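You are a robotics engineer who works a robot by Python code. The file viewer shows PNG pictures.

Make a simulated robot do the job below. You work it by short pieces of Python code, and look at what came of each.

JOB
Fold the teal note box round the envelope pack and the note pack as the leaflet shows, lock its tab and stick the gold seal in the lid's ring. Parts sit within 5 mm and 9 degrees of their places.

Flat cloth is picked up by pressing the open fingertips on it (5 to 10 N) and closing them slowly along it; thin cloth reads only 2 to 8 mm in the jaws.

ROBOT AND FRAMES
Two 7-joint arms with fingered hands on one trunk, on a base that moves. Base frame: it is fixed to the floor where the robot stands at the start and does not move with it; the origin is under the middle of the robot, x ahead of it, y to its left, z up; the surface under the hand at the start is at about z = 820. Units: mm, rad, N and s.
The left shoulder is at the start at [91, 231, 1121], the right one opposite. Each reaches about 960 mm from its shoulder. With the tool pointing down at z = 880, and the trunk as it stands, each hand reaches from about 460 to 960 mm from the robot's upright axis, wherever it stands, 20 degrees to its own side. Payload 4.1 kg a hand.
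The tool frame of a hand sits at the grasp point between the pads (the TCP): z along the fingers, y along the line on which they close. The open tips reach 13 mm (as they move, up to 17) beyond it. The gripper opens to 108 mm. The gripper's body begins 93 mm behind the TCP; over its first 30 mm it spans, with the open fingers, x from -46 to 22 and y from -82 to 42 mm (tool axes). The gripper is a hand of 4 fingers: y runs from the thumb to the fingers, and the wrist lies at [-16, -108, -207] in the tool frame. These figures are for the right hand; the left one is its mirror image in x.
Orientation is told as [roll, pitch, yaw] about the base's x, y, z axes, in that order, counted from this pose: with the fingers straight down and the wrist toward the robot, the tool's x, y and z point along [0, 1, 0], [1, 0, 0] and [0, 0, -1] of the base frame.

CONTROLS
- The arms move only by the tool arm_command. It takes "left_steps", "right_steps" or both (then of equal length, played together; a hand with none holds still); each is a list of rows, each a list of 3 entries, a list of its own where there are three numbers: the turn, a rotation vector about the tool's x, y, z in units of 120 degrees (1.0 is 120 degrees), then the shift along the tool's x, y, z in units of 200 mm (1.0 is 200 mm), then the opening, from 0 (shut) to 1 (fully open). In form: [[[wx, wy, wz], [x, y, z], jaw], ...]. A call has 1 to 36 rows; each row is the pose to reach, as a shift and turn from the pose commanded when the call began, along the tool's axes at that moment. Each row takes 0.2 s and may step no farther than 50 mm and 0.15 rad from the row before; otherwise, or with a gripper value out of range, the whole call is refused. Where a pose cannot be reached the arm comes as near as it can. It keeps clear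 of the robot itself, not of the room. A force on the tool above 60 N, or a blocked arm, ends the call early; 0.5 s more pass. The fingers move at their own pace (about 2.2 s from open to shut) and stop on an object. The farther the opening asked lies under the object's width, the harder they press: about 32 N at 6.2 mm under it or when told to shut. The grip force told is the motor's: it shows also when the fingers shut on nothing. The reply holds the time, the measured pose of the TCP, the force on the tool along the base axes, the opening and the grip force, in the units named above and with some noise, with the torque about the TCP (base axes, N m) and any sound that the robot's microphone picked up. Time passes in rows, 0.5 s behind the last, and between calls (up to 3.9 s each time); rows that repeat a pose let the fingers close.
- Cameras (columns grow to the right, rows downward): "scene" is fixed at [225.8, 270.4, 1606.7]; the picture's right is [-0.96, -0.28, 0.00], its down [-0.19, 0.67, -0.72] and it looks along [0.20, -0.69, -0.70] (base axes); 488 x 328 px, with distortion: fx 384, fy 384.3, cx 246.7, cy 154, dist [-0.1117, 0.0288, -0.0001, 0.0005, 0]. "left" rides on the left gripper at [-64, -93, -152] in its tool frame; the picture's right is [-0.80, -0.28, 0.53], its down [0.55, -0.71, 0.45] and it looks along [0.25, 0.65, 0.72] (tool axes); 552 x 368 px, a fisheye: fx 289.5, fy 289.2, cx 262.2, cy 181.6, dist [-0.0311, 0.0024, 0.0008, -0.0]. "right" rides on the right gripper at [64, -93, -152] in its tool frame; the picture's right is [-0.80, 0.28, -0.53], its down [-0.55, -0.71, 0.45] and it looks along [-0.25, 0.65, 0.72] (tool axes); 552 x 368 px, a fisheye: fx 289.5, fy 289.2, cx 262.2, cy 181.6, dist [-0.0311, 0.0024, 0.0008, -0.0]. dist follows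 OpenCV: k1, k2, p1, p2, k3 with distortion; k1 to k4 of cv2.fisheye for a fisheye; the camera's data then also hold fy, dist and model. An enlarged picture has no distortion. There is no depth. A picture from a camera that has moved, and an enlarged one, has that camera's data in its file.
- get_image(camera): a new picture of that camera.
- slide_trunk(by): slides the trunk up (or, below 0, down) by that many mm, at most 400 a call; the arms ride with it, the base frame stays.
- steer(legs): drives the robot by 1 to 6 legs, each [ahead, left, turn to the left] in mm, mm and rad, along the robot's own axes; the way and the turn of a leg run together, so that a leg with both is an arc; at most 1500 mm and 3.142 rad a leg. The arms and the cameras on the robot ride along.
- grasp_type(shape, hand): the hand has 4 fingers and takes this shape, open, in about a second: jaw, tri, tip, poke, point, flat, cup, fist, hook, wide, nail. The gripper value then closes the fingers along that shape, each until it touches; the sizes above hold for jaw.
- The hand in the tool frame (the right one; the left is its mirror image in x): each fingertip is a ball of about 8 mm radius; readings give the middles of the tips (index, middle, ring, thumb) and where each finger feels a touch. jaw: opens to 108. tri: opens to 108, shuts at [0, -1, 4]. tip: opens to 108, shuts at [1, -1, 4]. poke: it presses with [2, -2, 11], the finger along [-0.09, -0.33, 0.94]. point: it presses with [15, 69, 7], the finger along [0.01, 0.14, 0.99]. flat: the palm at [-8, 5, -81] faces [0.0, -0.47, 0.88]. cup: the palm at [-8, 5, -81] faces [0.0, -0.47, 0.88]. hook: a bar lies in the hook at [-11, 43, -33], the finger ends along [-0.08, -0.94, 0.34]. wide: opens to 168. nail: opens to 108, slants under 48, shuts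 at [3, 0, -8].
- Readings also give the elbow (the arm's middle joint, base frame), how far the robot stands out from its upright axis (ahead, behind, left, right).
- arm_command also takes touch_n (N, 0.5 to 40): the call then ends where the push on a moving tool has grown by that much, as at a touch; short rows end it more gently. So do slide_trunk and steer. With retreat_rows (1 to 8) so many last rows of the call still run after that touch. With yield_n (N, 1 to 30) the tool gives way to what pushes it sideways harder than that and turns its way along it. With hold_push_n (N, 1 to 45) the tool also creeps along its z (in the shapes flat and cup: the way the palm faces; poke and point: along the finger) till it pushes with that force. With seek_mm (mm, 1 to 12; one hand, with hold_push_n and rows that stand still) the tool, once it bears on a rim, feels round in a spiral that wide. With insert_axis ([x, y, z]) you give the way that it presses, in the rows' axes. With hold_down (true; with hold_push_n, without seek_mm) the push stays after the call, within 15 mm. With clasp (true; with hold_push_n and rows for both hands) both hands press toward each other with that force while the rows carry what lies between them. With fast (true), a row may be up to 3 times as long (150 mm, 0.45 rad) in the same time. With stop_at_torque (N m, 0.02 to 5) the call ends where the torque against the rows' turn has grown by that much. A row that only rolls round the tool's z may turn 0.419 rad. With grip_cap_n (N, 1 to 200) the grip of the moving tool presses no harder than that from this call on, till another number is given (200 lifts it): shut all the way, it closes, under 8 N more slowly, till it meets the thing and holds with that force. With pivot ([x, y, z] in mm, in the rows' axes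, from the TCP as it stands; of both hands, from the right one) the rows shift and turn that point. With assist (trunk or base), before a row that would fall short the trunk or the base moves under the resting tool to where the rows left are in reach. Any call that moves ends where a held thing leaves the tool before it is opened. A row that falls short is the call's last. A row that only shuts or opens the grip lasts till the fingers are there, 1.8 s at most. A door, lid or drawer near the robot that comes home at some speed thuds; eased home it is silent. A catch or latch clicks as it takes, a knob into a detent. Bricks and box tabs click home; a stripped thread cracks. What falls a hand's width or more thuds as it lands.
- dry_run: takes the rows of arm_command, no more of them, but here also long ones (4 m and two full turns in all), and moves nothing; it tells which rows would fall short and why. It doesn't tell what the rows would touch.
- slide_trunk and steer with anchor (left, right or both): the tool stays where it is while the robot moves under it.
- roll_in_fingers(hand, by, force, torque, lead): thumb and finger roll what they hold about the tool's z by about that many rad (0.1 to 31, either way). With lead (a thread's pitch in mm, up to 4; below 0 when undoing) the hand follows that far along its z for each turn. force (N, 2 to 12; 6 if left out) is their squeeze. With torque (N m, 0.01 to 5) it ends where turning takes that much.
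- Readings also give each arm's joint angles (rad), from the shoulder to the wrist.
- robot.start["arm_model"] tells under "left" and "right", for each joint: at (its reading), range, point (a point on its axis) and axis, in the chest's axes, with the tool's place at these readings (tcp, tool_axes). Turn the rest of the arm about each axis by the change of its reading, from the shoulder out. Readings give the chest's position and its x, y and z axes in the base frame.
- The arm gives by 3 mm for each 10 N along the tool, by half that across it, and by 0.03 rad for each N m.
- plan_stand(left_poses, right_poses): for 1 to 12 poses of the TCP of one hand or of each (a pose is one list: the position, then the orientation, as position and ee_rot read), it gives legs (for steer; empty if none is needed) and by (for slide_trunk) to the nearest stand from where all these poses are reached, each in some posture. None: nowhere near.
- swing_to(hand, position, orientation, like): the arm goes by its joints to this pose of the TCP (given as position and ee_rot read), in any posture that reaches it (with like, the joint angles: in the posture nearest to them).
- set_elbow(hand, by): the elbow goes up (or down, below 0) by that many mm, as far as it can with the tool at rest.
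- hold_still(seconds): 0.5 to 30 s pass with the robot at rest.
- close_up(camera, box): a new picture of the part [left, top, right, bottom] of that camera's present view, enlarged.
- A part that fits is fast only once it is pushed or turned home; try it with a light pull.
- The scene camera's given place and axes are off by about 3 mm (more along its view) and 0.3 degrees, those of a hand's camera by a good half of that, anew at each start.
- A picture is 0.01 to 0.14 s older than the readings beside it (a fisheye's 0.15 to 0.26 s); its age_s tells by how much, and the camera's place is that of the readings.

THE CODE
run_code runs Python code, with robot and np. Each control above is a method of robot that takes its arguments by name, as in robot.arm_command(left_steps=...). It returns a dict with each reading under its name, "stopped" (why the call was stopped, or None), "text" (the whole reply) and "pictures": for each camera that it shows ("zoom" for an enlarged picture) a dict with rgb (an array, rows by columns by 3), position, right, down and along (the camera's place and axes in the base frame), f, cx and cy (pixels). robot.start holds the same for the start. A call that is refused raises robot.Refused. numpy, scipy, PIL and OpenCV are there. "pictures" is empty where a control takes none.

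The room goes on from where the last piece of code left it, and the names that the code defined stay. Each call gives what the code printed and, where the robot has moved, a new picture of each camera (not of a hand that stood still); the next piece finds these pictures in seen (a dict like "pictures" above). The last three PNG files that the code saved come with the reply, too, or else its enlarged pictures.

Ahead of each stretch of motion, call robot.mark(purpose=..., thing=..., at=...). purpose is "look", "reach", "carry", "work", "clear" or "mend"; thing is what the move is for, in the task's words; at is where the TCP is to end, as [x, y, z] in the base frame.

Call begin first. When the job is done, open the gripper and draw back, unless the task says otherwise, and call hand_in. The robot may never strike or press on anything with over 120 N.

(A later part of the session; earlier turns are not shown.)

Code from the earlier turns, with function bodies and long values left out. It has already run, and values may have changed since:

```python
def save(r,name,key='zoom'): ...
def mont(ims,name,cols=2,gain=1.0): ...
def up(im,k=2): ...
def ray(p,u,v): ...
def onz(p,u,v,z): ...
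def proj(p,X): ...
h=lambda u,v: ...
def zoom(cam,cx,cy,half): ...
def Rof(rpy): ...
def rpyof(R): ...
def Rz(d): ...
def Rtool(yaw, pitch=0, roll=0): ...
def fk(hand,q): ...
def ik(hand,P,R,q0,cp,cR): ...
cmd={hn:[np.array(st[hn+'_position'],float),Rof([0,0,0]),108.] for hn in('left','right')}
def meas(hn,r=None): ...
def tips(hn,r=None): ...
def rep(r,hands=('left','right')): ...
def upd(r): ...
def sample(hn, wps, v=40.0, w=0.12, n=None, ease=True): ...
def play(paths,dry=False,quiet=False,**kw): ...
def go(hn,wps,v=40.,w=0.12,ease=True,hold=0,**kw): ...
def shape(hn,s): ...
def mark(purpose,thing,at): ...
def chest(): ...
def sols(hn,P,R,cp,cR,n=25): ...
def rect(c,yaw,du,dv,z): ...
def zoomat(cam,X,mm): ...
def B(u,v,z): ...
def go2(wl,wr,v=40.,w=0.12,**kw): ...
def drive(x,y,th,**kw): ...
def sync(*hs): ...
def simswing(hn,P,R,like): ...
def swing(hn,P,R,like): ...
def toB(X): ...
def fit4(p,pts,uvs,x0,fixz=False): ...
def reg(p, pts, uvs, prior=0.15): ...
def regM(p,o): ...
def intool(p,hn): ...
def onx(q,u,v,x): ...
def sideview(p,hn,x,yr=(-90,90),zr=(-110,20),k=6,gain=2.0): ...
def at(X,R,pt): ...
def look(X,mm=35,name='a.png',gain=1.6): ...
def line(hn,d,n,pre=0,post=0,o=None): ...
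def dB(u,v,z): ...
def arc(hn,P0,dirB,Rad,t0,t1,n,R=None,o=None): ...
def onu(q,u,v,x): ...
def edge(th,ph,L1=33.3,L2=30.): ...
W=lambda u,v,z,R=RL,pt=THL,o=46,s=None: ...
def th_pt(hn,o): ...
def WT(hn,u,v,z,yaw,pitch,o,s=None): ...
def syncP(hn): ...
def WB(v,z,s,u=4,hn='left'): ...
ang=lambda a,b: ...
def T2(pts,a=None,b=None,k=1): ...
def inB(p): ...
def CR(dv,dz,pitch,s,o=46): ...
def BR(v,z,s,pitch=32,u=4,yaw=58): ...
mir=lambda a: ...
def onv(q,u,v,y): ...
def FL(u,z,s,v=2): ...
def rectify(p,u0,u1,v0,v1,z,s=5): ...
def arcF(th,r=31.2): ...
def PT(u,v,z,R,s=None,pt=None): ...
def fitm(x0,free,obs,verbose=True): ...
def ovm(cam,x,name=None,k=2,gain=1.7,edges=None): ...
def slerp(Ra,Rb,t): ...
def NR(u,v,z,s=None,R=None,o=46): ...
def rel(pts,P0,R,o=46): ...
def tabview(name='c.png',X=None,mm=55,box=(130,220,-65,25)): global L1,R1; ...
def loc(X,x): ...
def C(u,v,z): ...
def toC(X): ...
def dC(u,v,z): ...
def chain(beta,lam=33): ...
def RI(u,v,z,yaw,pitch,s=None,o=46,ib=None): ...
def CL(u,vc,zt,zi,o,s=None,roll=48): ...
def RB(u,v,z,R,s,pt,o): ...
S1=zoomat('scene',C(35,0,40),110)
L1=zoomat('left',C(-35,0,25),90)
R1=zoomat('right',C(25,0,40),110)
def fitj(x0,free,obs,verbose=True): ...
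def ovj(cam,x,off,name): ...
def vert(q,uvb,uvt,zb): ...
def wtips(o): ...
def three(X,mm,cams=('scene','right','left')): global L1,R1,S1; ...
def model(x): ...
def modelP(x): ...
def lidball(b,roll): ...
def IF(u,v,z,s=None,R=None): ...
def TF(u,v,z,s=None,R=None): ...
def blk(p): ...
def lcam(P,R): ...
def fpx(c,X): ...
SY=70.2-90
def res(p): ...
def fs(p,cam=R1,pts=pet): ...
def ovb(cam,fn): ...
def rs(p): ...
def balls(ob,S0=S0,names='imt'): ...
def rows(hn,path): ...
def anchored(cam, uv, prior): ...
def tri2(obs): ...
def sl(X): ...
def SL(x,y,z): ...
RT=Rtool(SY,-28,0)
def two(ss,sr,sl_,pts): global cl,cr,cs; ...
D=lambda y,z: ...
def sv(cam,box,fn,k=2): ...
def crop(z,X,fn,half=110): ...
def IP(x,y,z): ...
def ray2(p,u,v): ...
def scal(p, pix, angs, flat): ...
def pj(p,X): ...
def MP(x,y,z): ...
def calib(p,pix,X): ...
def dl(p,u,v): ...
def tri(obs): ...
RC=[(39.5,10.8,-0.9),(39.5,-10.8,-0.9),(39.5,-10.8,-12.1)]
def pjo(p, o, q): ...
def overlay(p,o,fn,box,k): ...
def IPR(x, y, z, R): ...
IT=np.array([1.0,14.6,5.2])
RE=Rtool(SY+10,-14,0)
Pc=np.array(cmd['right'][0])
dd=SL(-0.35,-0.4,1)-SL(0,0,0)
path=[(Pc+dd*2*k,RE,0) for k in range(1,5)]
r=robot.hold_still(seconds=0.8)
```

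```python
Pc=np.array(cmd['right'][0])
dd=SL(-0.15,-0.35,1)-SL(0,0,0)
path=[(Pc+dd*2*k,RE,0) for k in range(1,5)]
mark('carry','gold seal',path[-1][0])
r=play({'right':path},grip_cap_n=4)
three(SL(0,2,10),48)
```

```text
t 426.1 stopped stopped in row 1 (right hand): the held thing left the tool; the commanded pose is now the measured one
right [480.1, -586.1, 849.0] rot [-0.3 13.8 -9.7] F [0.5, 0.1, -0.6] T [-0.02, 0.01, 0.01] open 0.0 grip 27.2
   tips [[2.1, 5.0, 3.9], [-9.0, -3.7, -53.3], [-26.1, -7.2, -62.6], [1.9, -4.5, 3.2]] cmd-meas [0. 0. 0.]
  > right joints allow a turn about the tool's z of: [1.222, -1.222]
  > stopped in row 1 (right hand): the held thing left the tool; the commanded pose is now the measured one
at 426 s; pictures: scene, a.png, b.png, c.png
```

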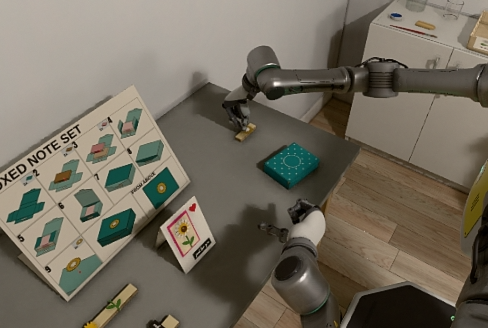

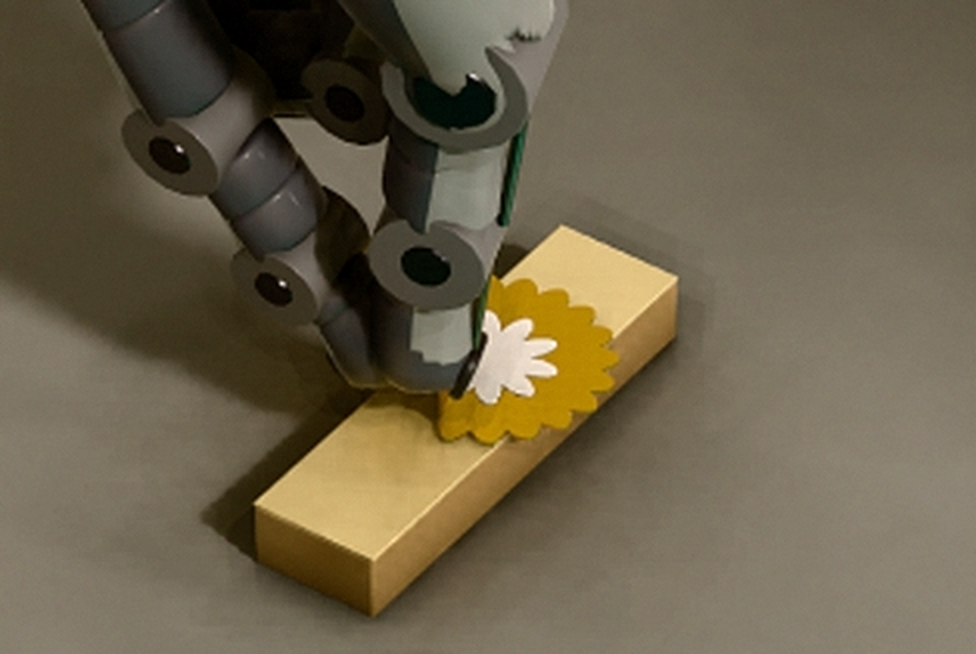

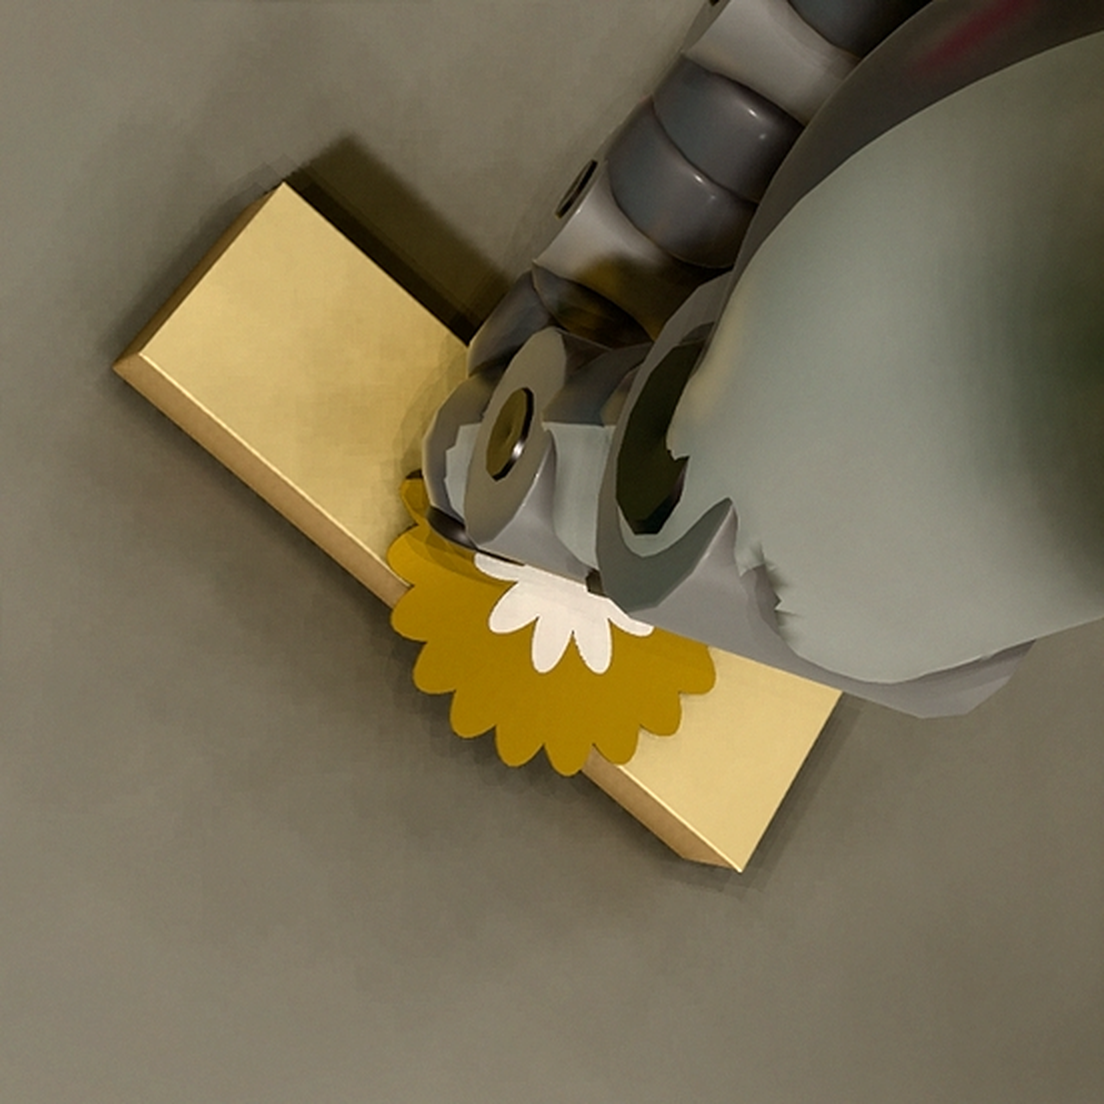

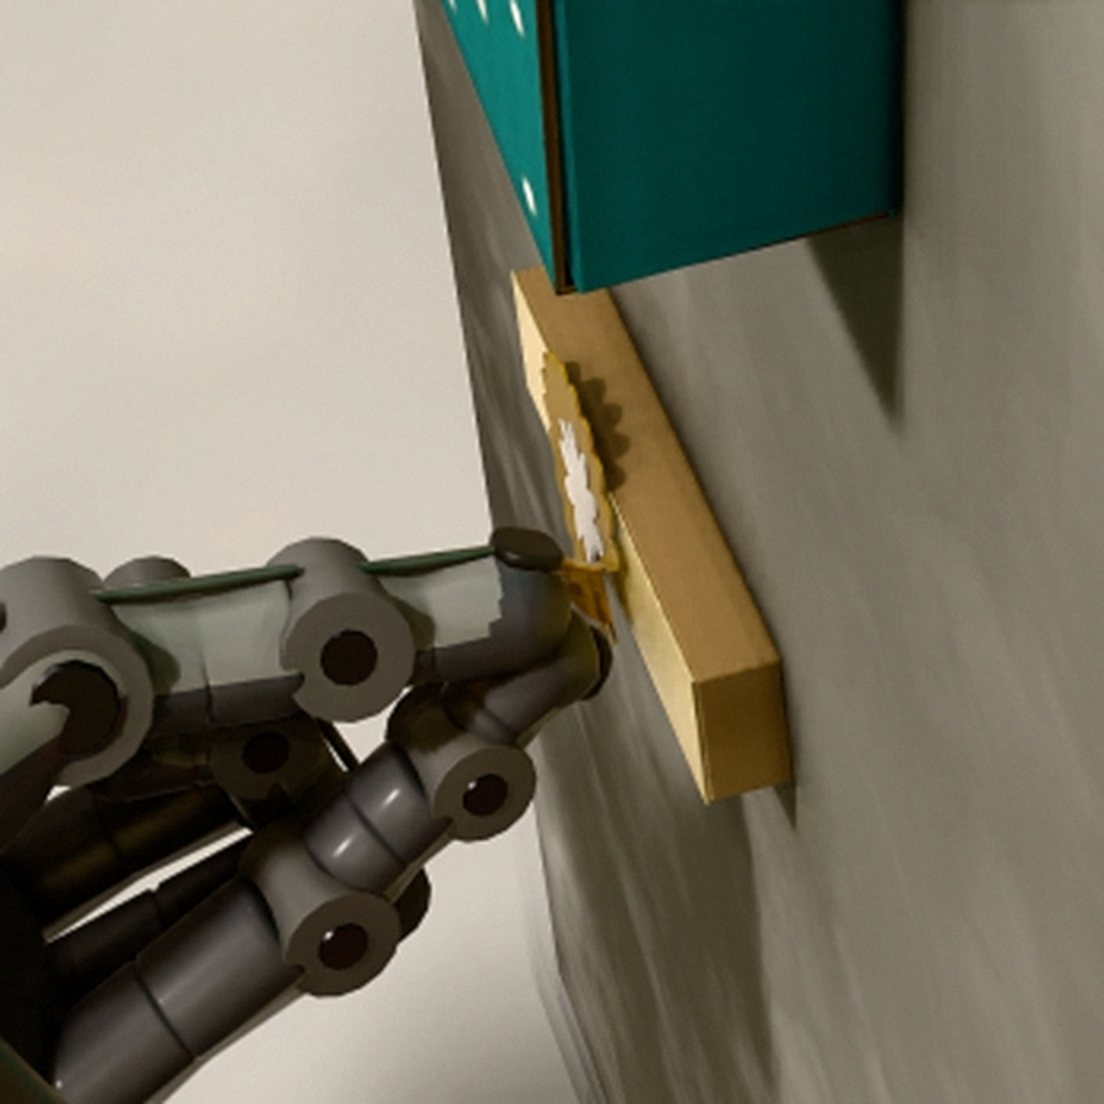

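```python
Pc=np.array(cmd['right'][0])
dd=SL(0,-0.1,1)-SL(0,0,0)
path=[(Pc+dd*2*k,RE,0) for k in range(1,5)]
mark('carry','gold seal',path[-1][0])
r=play({'right':path},grip_cap_n=4)
three(SL(0,2,10),48)
```

```text
t 427.5 stopped None
right [480.8, -587.3, 858.4] rot [-0.3 13.8 -9.7] F [0.1, -0.1, -1.2] T [-0.02, 0.0, -0.02] open 0.0 grip 3.9
   tips [[2.3, 6.8, 4.1], [-10.2, -2.9, -62.5], [-26.9, -5.1, -70.8], [1.9, -4.5, 3.2]] cmd-meas [-1.5  1.5 -1.4]
  > right joints allow a turn about the tool's z of: [1.396, -1.222]
at 428 s; pictures: scene, right, a.png, b.png, c.png
```

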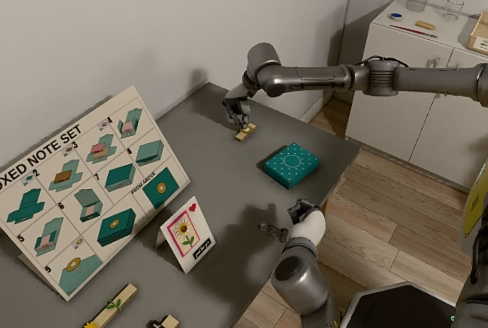

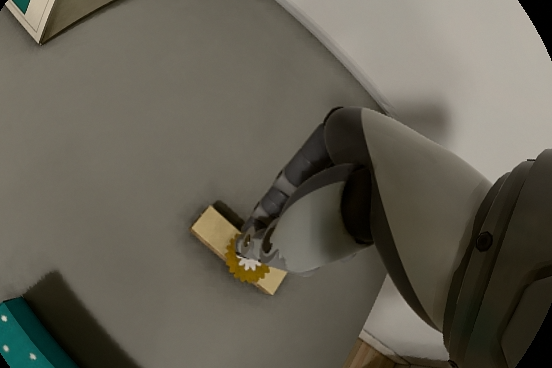

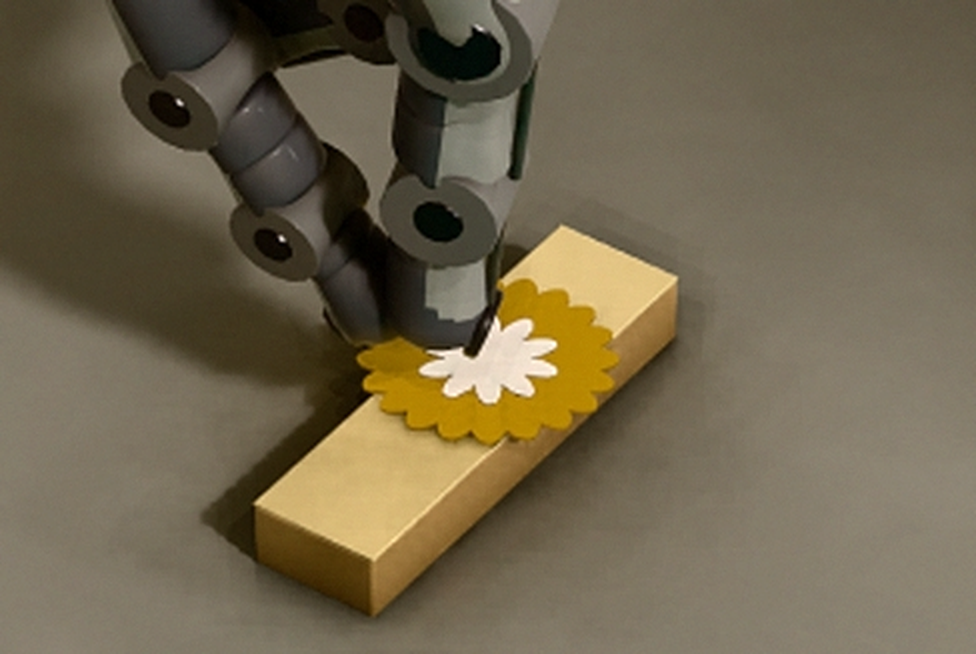

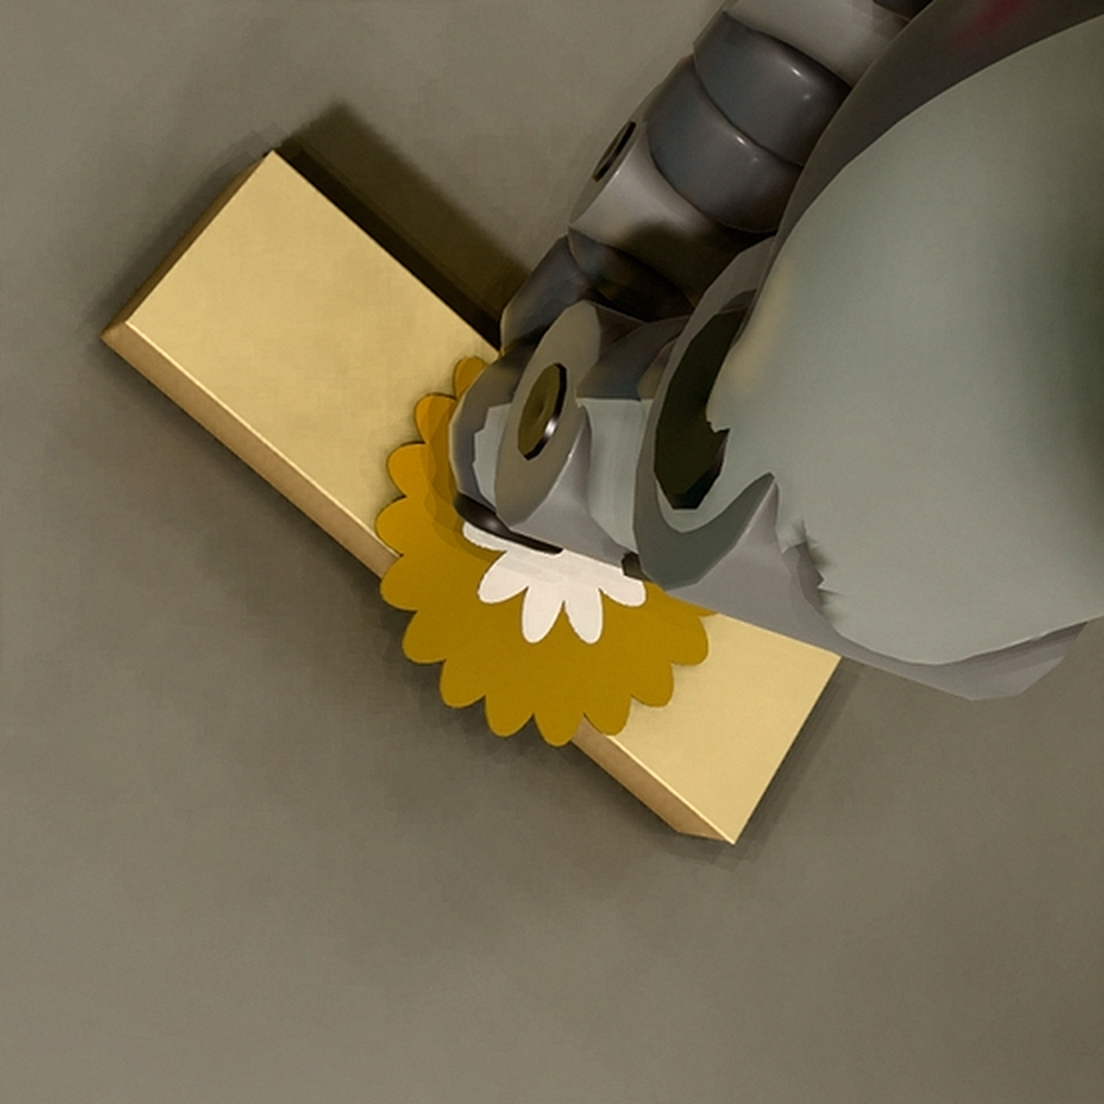

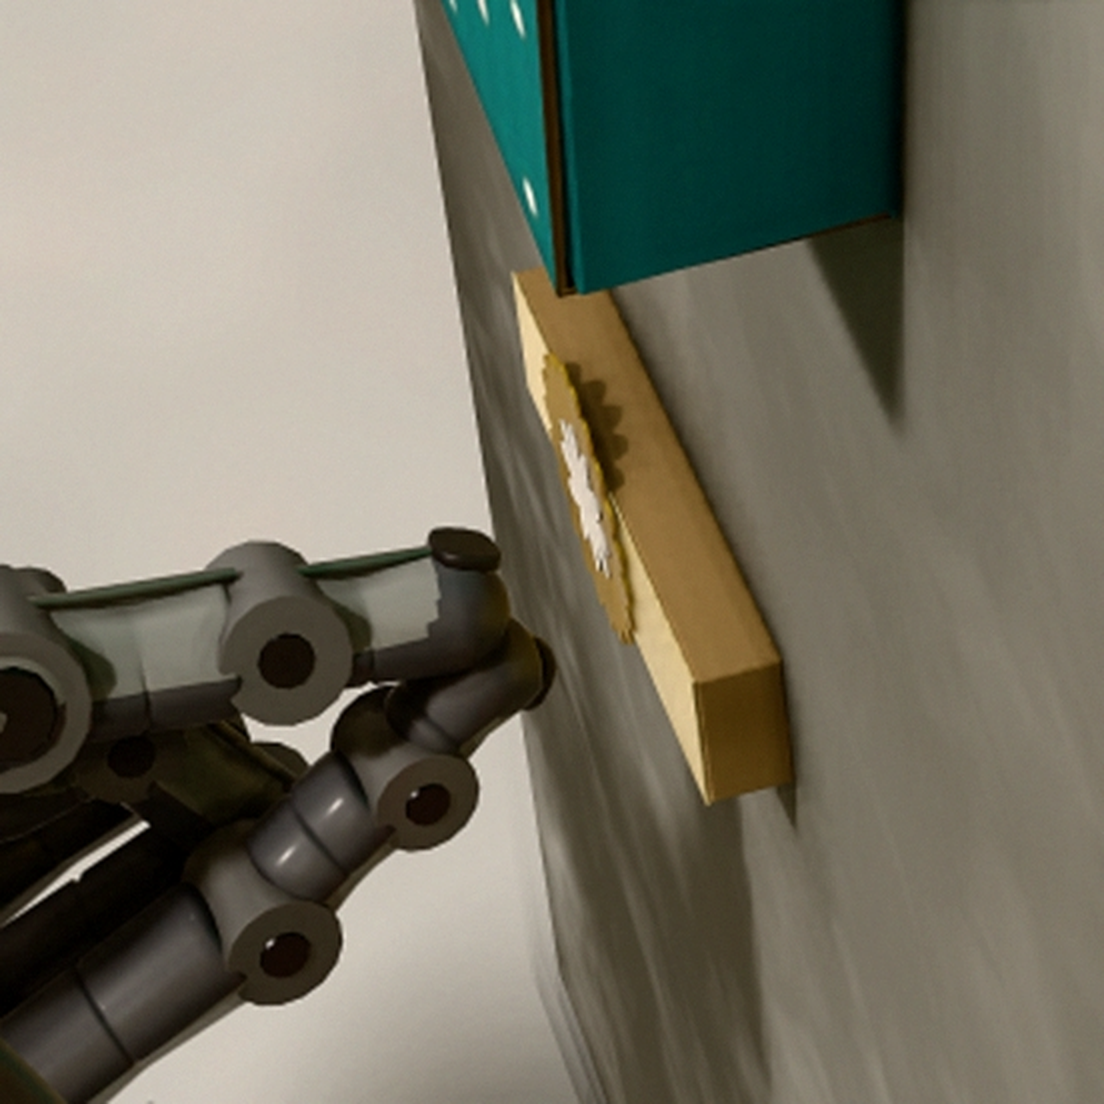

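```python
oS=calib(S1,[(254,504),(373,560),(374,616)],RC)
oR=calib(R1,[(272,151),(124,321),(102,338)],RC)
oL=calib(L1,[(707,804),(693,683),(778,660)],RC)
print(oS-sl(S1['position']),oR-sl(R1['position']),oL-sl(L1['position']))
ps=[(356,358),(362,384),(381,410),(410,431),(447,441),(487,445),(530,440),(567,428),(596,409),(614,386),(620,359),(614,333),(596,310)]
pr=[(520,330),(464,355),(419,399),(387,456),(375,524),(381,595),(406,656),(446,706),(499,737),(558,745),(618,733),(669,704),(705,659)]
XS=[]
for a,b in zip(ps,pr):
    X,e=tri([(oS,dl(S1,*a)),(oR,dl(R1,*b))]); XS.append(X); print(np.round(X,1),round(e,2))
XS=np.array(XS[1:])
A=np.c_[2*XS[:,0],2*XS[:,1],np.ones(len(XS))]; s=np.linalg.lstsq(A,(XS[:,:2]**2).sum(1),rcond=None)[0]
c=s[:2]; print('centre',c,'r',np.sqrt(s[2]+c@c)); print(np.round(np.degrees(np.arctan2(XS[:,1]-c[1],XS[:,0]-c[0])),1))
print('plane',np.linalg.lstsq(np.c_[XS[:,:2]-c,np.ones(len(XS))],XS[:,2],rcond=None)[0])
overlay(L1,oL,'c.png',[480,320,720,700],3)
```

```text
[-3.1 -2.8 -0.3] [-2.5 -0.7 -2.8] [-2.2 -1.  -2.1]
[11.1 12.2  6.7] 0.77
[14.2  7.7  5.8] 1.66
[15.   2.8  3.6] 2.33
[13.9 -2.4  1.4] 2.8
[10.8 -7.4 -0.1] 3.14
[  5.9 -11.5  -2.1] 3.34
[ -0.4 -14.3  -3.8] 2.86
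[ -7.4 -15.5  -5.7] 2.33
[-14.8 -14.7  -7.6] 1.56
[-21.8 -11.9  -9.4] 0.57
[-27.7  -7.7 -10.2] 0.48
[-31.2  -2.9  -9.9] 1.47
[-31.4   1.8  -7.5] 2.35
centre [-8.7  7.9] r 24.01727882146906
[  -0.4  -12.1  -24.4  -38.   -53.   -69.5  -86.9 -105.2 -123.6 -140.6 -154.4 -164.9]
plane [ 0.3  0.2 -0.9]
at 428 s; pictures: c.png
```

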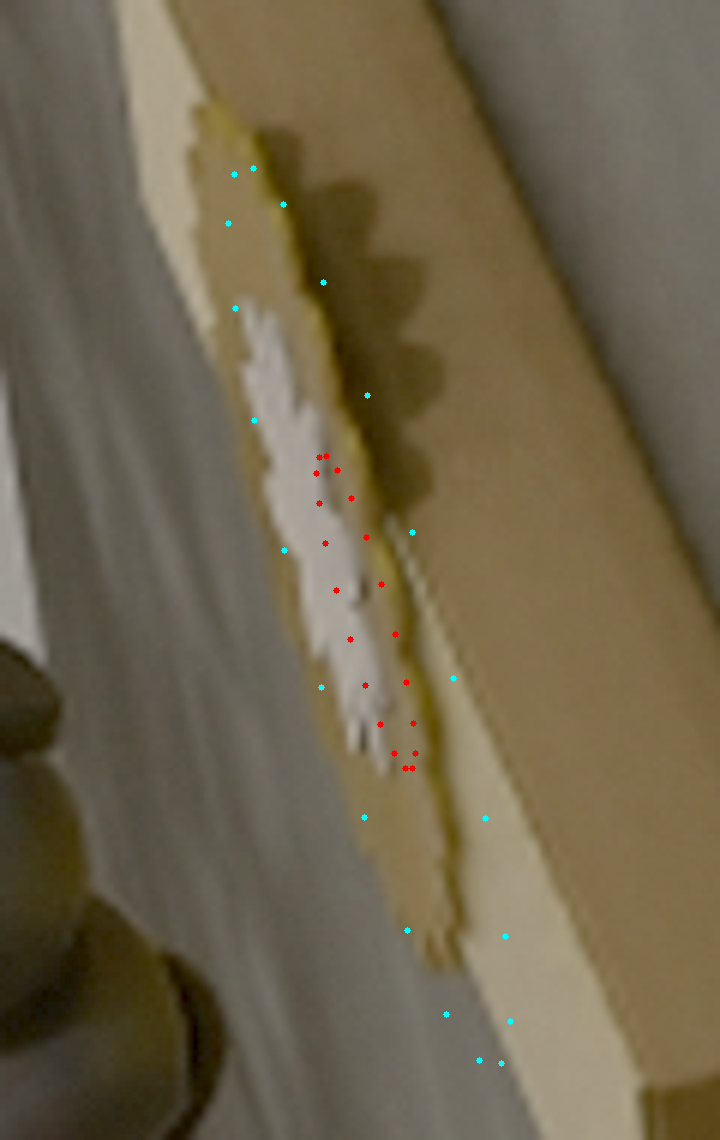

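```python
def fitseal(ps,pr,oS,oR):
    best=None
    for sh in (-2,-1,0,1,2):
        XS=[];E=[]
        for i,a in enumerate(ps):
            j=i+sh
            if 0<=j<len(pr):
                X,e=tri([(oS,dl(S1,*a)),(oR,dl(R1,*pr[j]))]); XS.append(X);E.append(e)
        if best is None or np.mean(E)<best[0]: best=(np.mean(E),sh,np.array(XS))
    e,sh,XS=best; print('shift',sh,'err',round(e,2)); print(np.round(XS,1))
    A=np.c_[2*XS[:,0],2*XS[:,1],np.ones(len(XS))]; s=np.linalg.lstsq(A,(XS[:,:2]**2).sum(1),rcond=None)[0]
    c=s[:2]; print('centre',np.round(c,1),'r',np.sqrt(s[2]+c@c).round(1)); print(np.round(np.degrees(np.arctan2(XS[:,1]-c[1],XS[:,0]-c[0])),1))
    print('plane',np.round(np.linalg.lstsq(np.c_[XS[:,:2]-c,np.ones(len(XS))],XS[:,2],rcond=None)[0],3))
    return XS
XS=fitseal(ps,pr[1:],oS,oR)
```

```text
shift -2 err 0.11
[[ 11.9   8.2  -0.7]
 [ 12.8   2.1  -1.1]
 [ 12.1  -4.4  -0.3]
 [  9.1  -9.9  -0.4]
 [  4.6 -14.6  -0.2]
 [ -0.9 -17.3  -0.3]
 [ -6.9 -18.4  -0.2]
 [-13.2 -17.4  -0.6]
 [-18.7 -14.4  -0.5]
 [-23.6  -9.8  -1.1]
 [-26.6  -4.2  -1.4]]
centre [-7.2  1.8] r 20.1
[  18.5    0.7  -17.9  -35.6  -54.2  -71.9  -89.2 -107.3 -125.2 -144.7 -162.8]
plane [ 0.  -0.  -1.1]
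at 428 s; pictures: none, as the robot has not moved
```

```python
SC=np.array([-7.2,1.8,0.0])
def SS(x,y,z): return SL(x+SC[0],y+SC[1],z)
Pc=np.array(cmd['right'][0])
Ph=SS(14,26.5,10)-RT@IT
mark('mend','gold seal',Ph)
r=go('right',[(Ph,RT,14,6)],w=0.1,hold=1,grip_cap_n=10)
three(SS(8,10,8),60)
```

```text
t 429.2 stopped None
right [491.7, -593.4, 853.8] rot [ -0.2  27.6 -19.3] F [-0.2, 0.3, 0.4] T [0.02, -0.03, 0.0] open 12.3 grip 0.0
   tips [[1.0, 13.6, 5.5], [-9.0, -4.3, -51.3], [-26.6, -8.5, -59.5], [-0.6, -15.7, 2.5]] cmd-meas [-0.5  1.8 -0.4]
  > right joints allow a turn about the tool's z of: [0.524, -0.698]
at 429 s; pictures: scene, right, a.png, b.png, c.png
```

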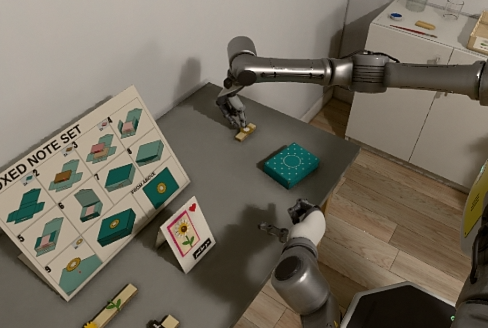

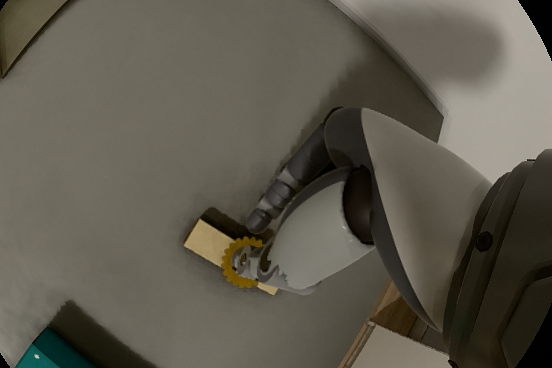

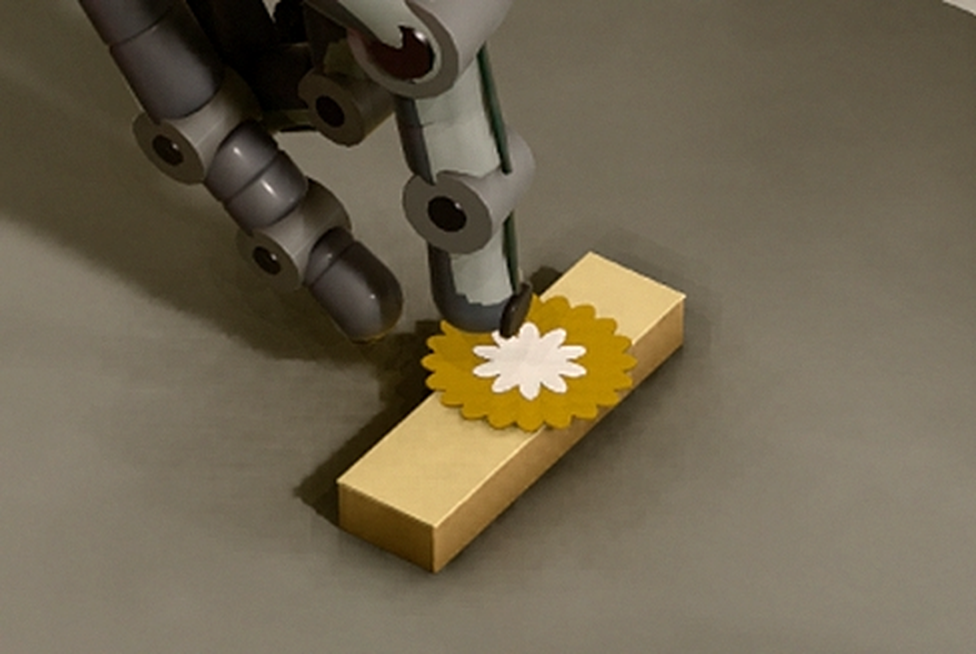

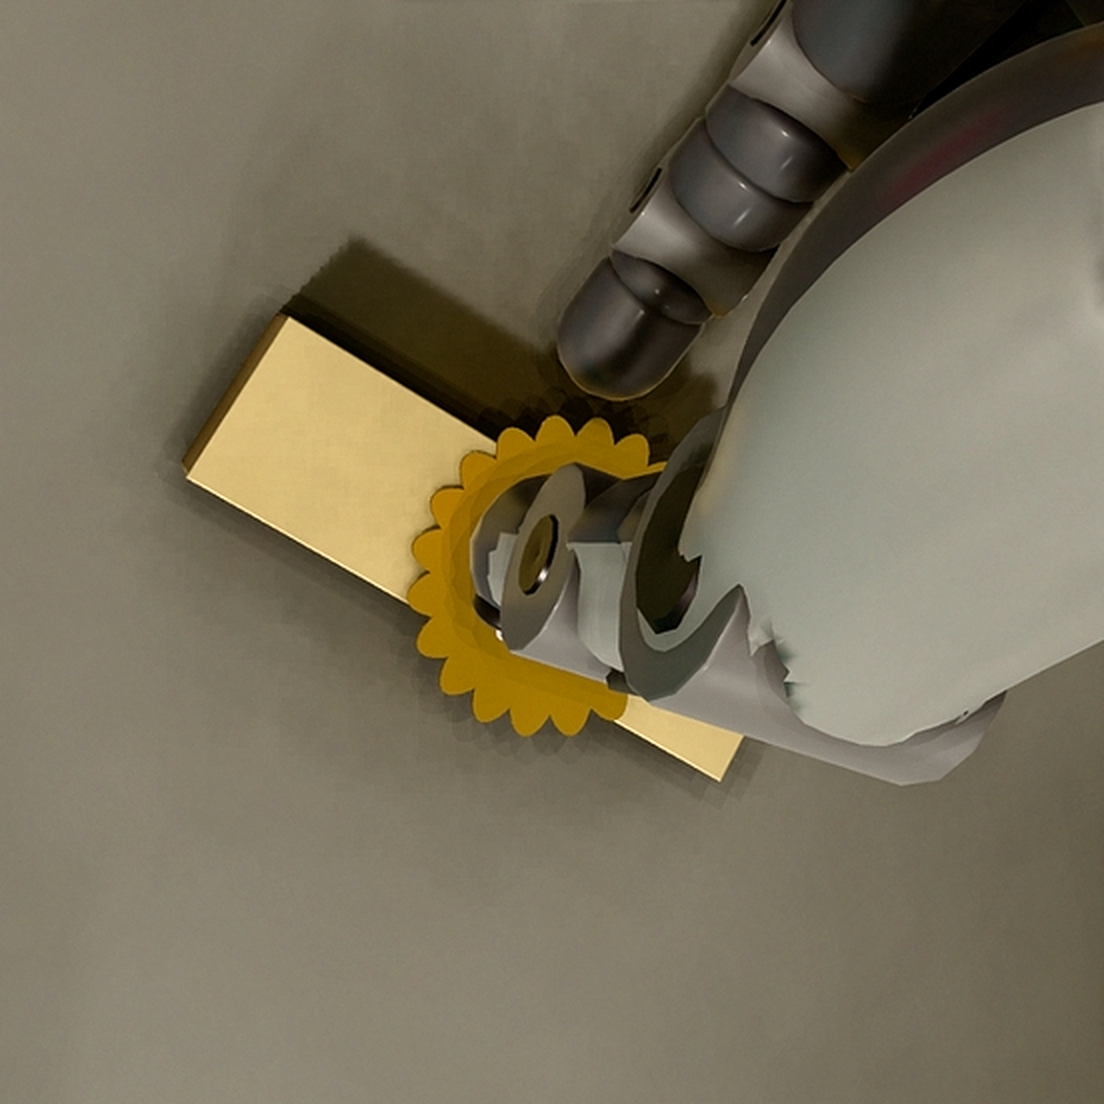

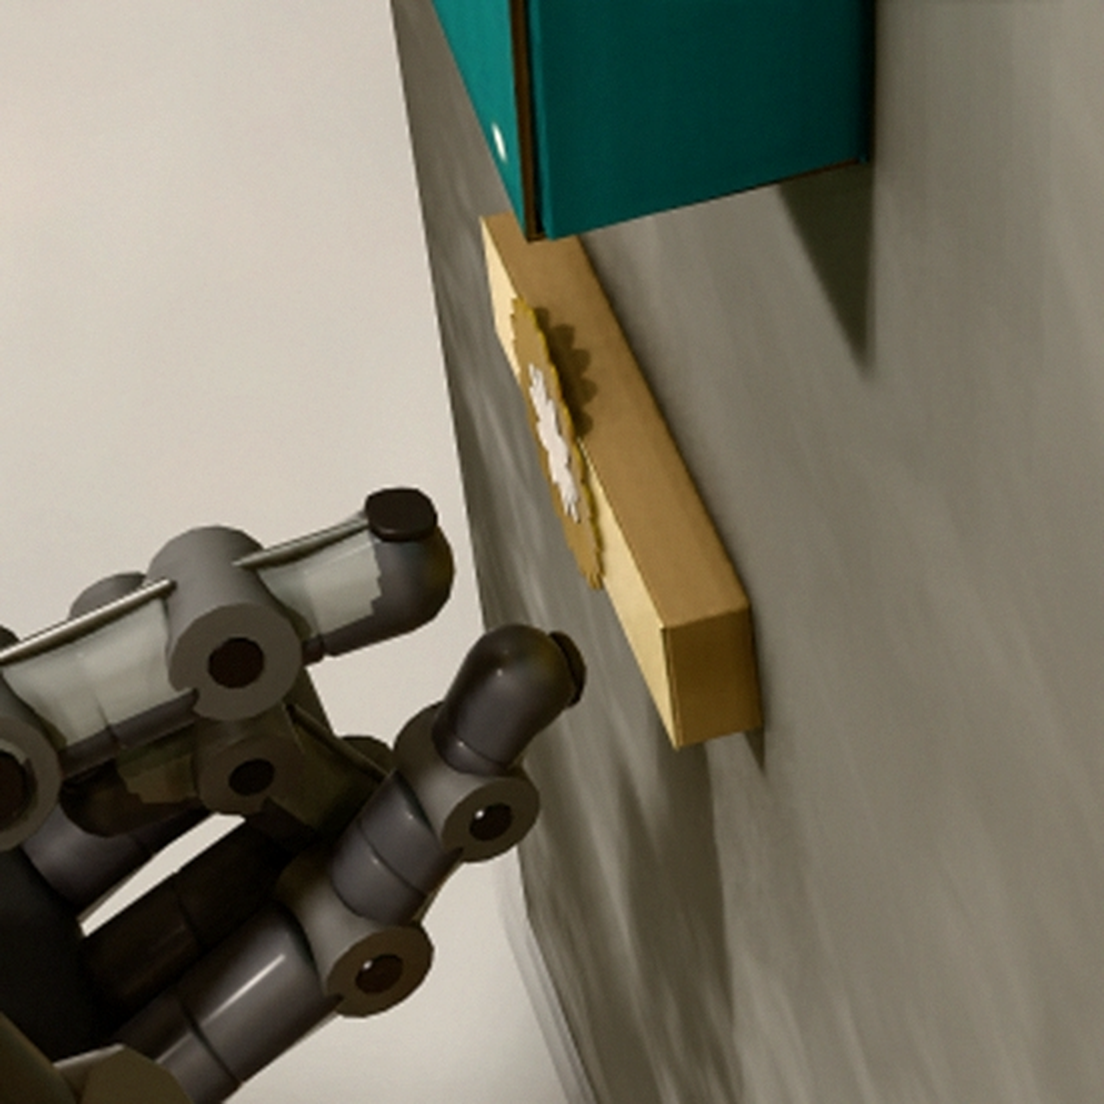

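```python
def loc(cs,cr,cl,pts):
    global oS,oR,oL
    oS=calib(S1,cs,RC[:len(cs)]); oR=calib(R1,cr,RC[:len(cr)]); oL=calib(L1,cl,RC[:len(cl)])
    out={}
    for k,(a,b,c_) in pts.items():
        obs=[(o,dl(p,*uv)) for o,p,uv in ((oS,S1,a),(oR,R1,b),(oL,L1,c_)) if uv is not None]
        X,e=tri(obs); out[k]=SL(*X); print(k,'SL',np.round(X,1),'seal',np.round(X-SC,1),'err',round(e,2))
    return out
bb=loc([(338,484),(434,527),(435,571)],[(290,318),(187,478)],[(676,748),(663,628),(749,607)],{'i':((366,302),(614,343),(518,675)),'t':((472,293),(528,560),(398,575))})
print(sl(cmd['right'][0]))
```

```text
i SL [ 7.1 28.  11.6] seal [14.3 26.2 11.6] err 0.74
t SL [ 8.2  2.4 26.5] seal [15.4  0.6 26.5] err 0.94
[ 5.8 17.9 21.4]
at 429 s; pictures: none, as the robot has not moved
```

```python
Pc=np.array(cmd['right'][0]); I0=bb['i']; off=Pc-(I0-RT@IT)
def IPS(x,y,z,R): return SS(x,y,z)-R@IT+off
Ra=Rtool(SY,-22,0); Rb=Rtool(SY,-15,0); RF=Rtool(SY,-8,0)
path=[(IPS(14,26.2,6,RT),RT,14),(IPS(13.7,26,1,RT),RT,14),(IPS(13.5,25.5,-2.4,RT),RT,14),(IPS(13,23,-2.4,RT),RT,14),(IPS(12.7,21,-1.3,RT),RT,14),(IPS(12.5,19.3,0.8,RT),RT,14),(IPS(12.3,18,3,Ra),Ra,14),(IPS(12,16.8,5.3,Rb),Rb,14),(IPS(11,16,7,RF),RF,14),(IPS(10,15.6,7.3,RF),RF,14)]
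mark('reach','gold seal',path[-1][0])
r=play({'right':path},touch_n=9)
three(SS(10,4,4),50)
```

```text
t 431.7 stopped None
right [477.5, -591.0, 845.0] rot [ -0.2   7.5 -19.4] F [1.9, 1.1, 1.4] T [0.01, -0.02, 0.07] open 12.7 grip 0.2
   tips [[0.8, 14.6, 5.1], [-9.0, -4.3, -51.3], [-26.6, -8.5, -59.5], [-0.6, -15.7, 2.5]] cmd-meas [-0.9  0.1 -0.2]
  > right_touch: [[-3.6, 18.0, 8.5], -, -, -]
  > right joints allow a turn about the tool's z of: [1.396, -1.571]
at 432 s; pictures: scene, right, a.png, b.png, c.png
```

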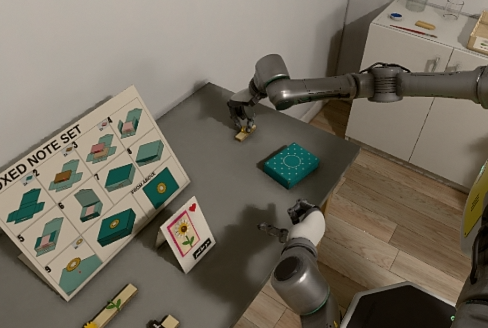

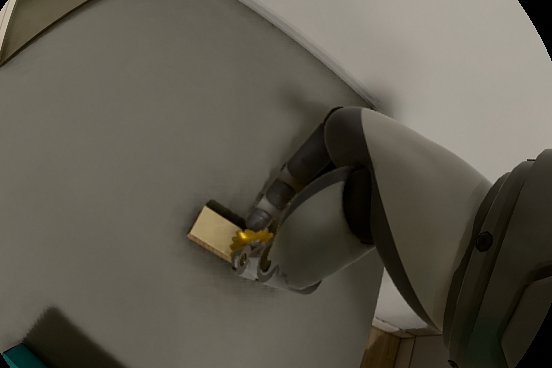

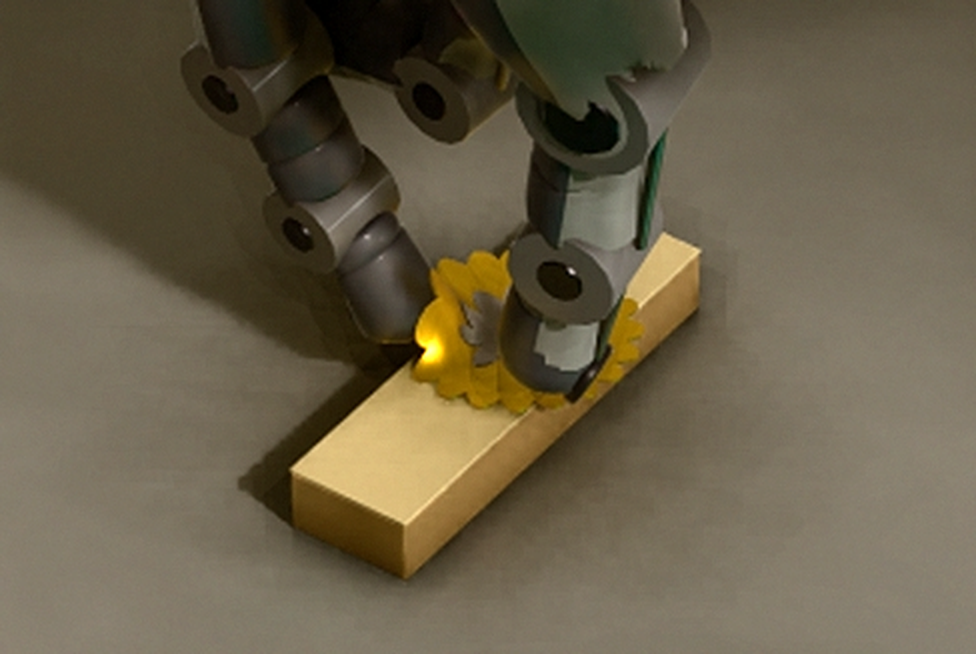

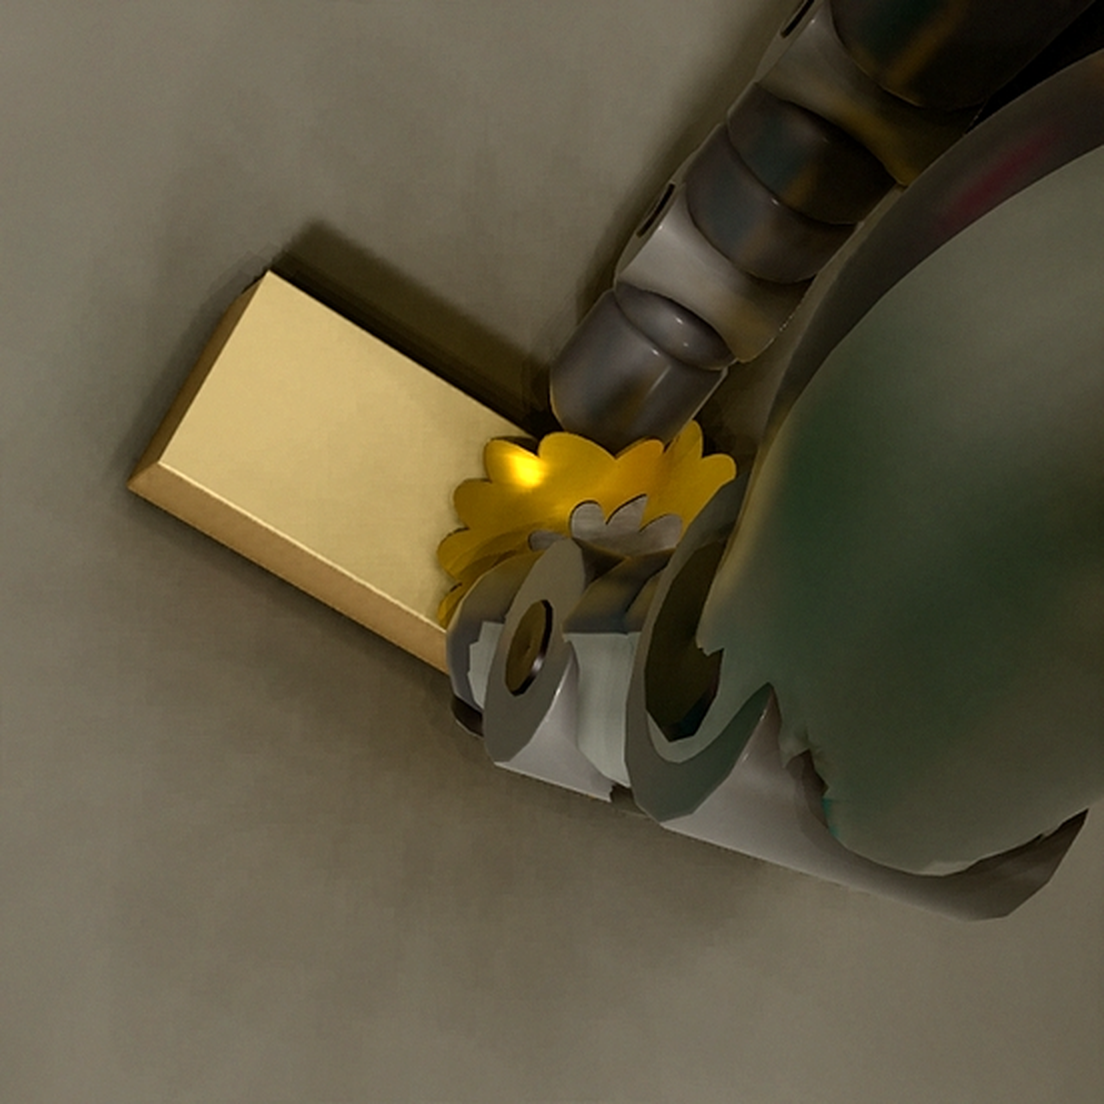

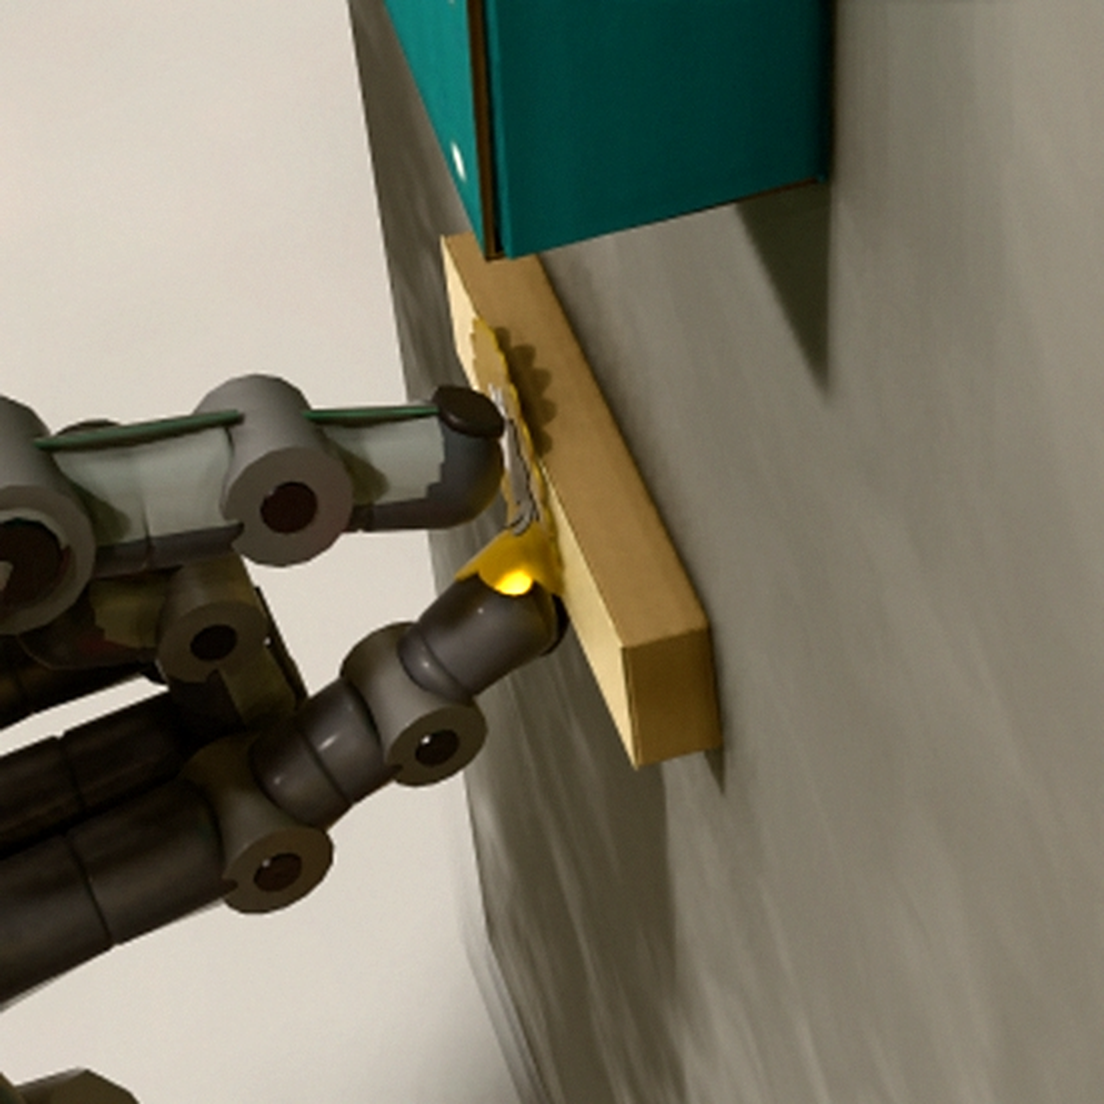

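```python
bb=loc([(291,471),(405,522),(406,578)],[(269,270),(160,462),(129,486)],[(637,768),(622,648),(707,627)],{'i':((388,302),(620,388),(506,620)),'t':((550,350),(520,655),(447,472)),
 's36':((416,325),(548,433),(497,590)),'s54':((440,297),(650,440),(458,578)),'s18':((414,370),(492,438),None),'s0':((441,393),(455,488),None)})
print(sl(cmd['right'][0]))
```

```text
i SL [ 4.7 17.5  6. ] seal [11.9 15.7  6. ] err 0.76
t SL [  5.1 -13.1  11.5] seal [ 12.3 -14.9  11.5] err 0.66
s36 SL [9.2 8.3 7.8] seal [16.4  6.5  7.8] err 1.04
s54 SL [ 2.  10.5 10.7] seal [ 9.2  8.7 10.7] err 2.25
s18 SL [12.9  7.1  2.3] seal [20.1  5.3  2.3] err 0.01
s0 SL [13.8  1.1  1.2] seal [21.  -0.7  1.2] err 0.07
[ 1.5  3.9 12.8]
at 432 s; pictures: none, as the robot has not moved
```

```python
Pc=np.array(cmd['right'][0])
def dS(x,y,z): return SL(x,y,z)-SL(0,0,0)
path=[(Pc+dS(-1,1.5,1.0),RF,9),(Pc+dS(-2.9,3.2,0.4),RF,4),(Pc+dS(-2.9,3.4,-1.0),RF,4)]
mark('reach','gold seal',path[-1][0])
r=play({'right':path},grip_cap_n=10)
three(SS(10,4,4),50)
```

```text
t 432.8 stopped None
right [479.2, -595.6, 847.2] rot [ -0.2   7.5 -19.3] F [0.7, 1.9, 3.9] T [0.05, 0.01, 0.06] open 10.5 grip 10.1
   tips [[2.1, 7.6, 3.5], [-8.7, -2.9, -59.2], [-27.2, -6.9, -66.9], [1.7, -6.8, 1.1]] cmd-meas [-0.4  0.8 -3.4]
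  > right_touch: [[-1.6, 6.5, 3.5], -, -, [3.9, -0.4, 3.1]]
  > right joints allow a turn about the tool's z of: [1.396, -1.571]
at 433 s; pictures: scene, right, a.png, b.png, c.png
```

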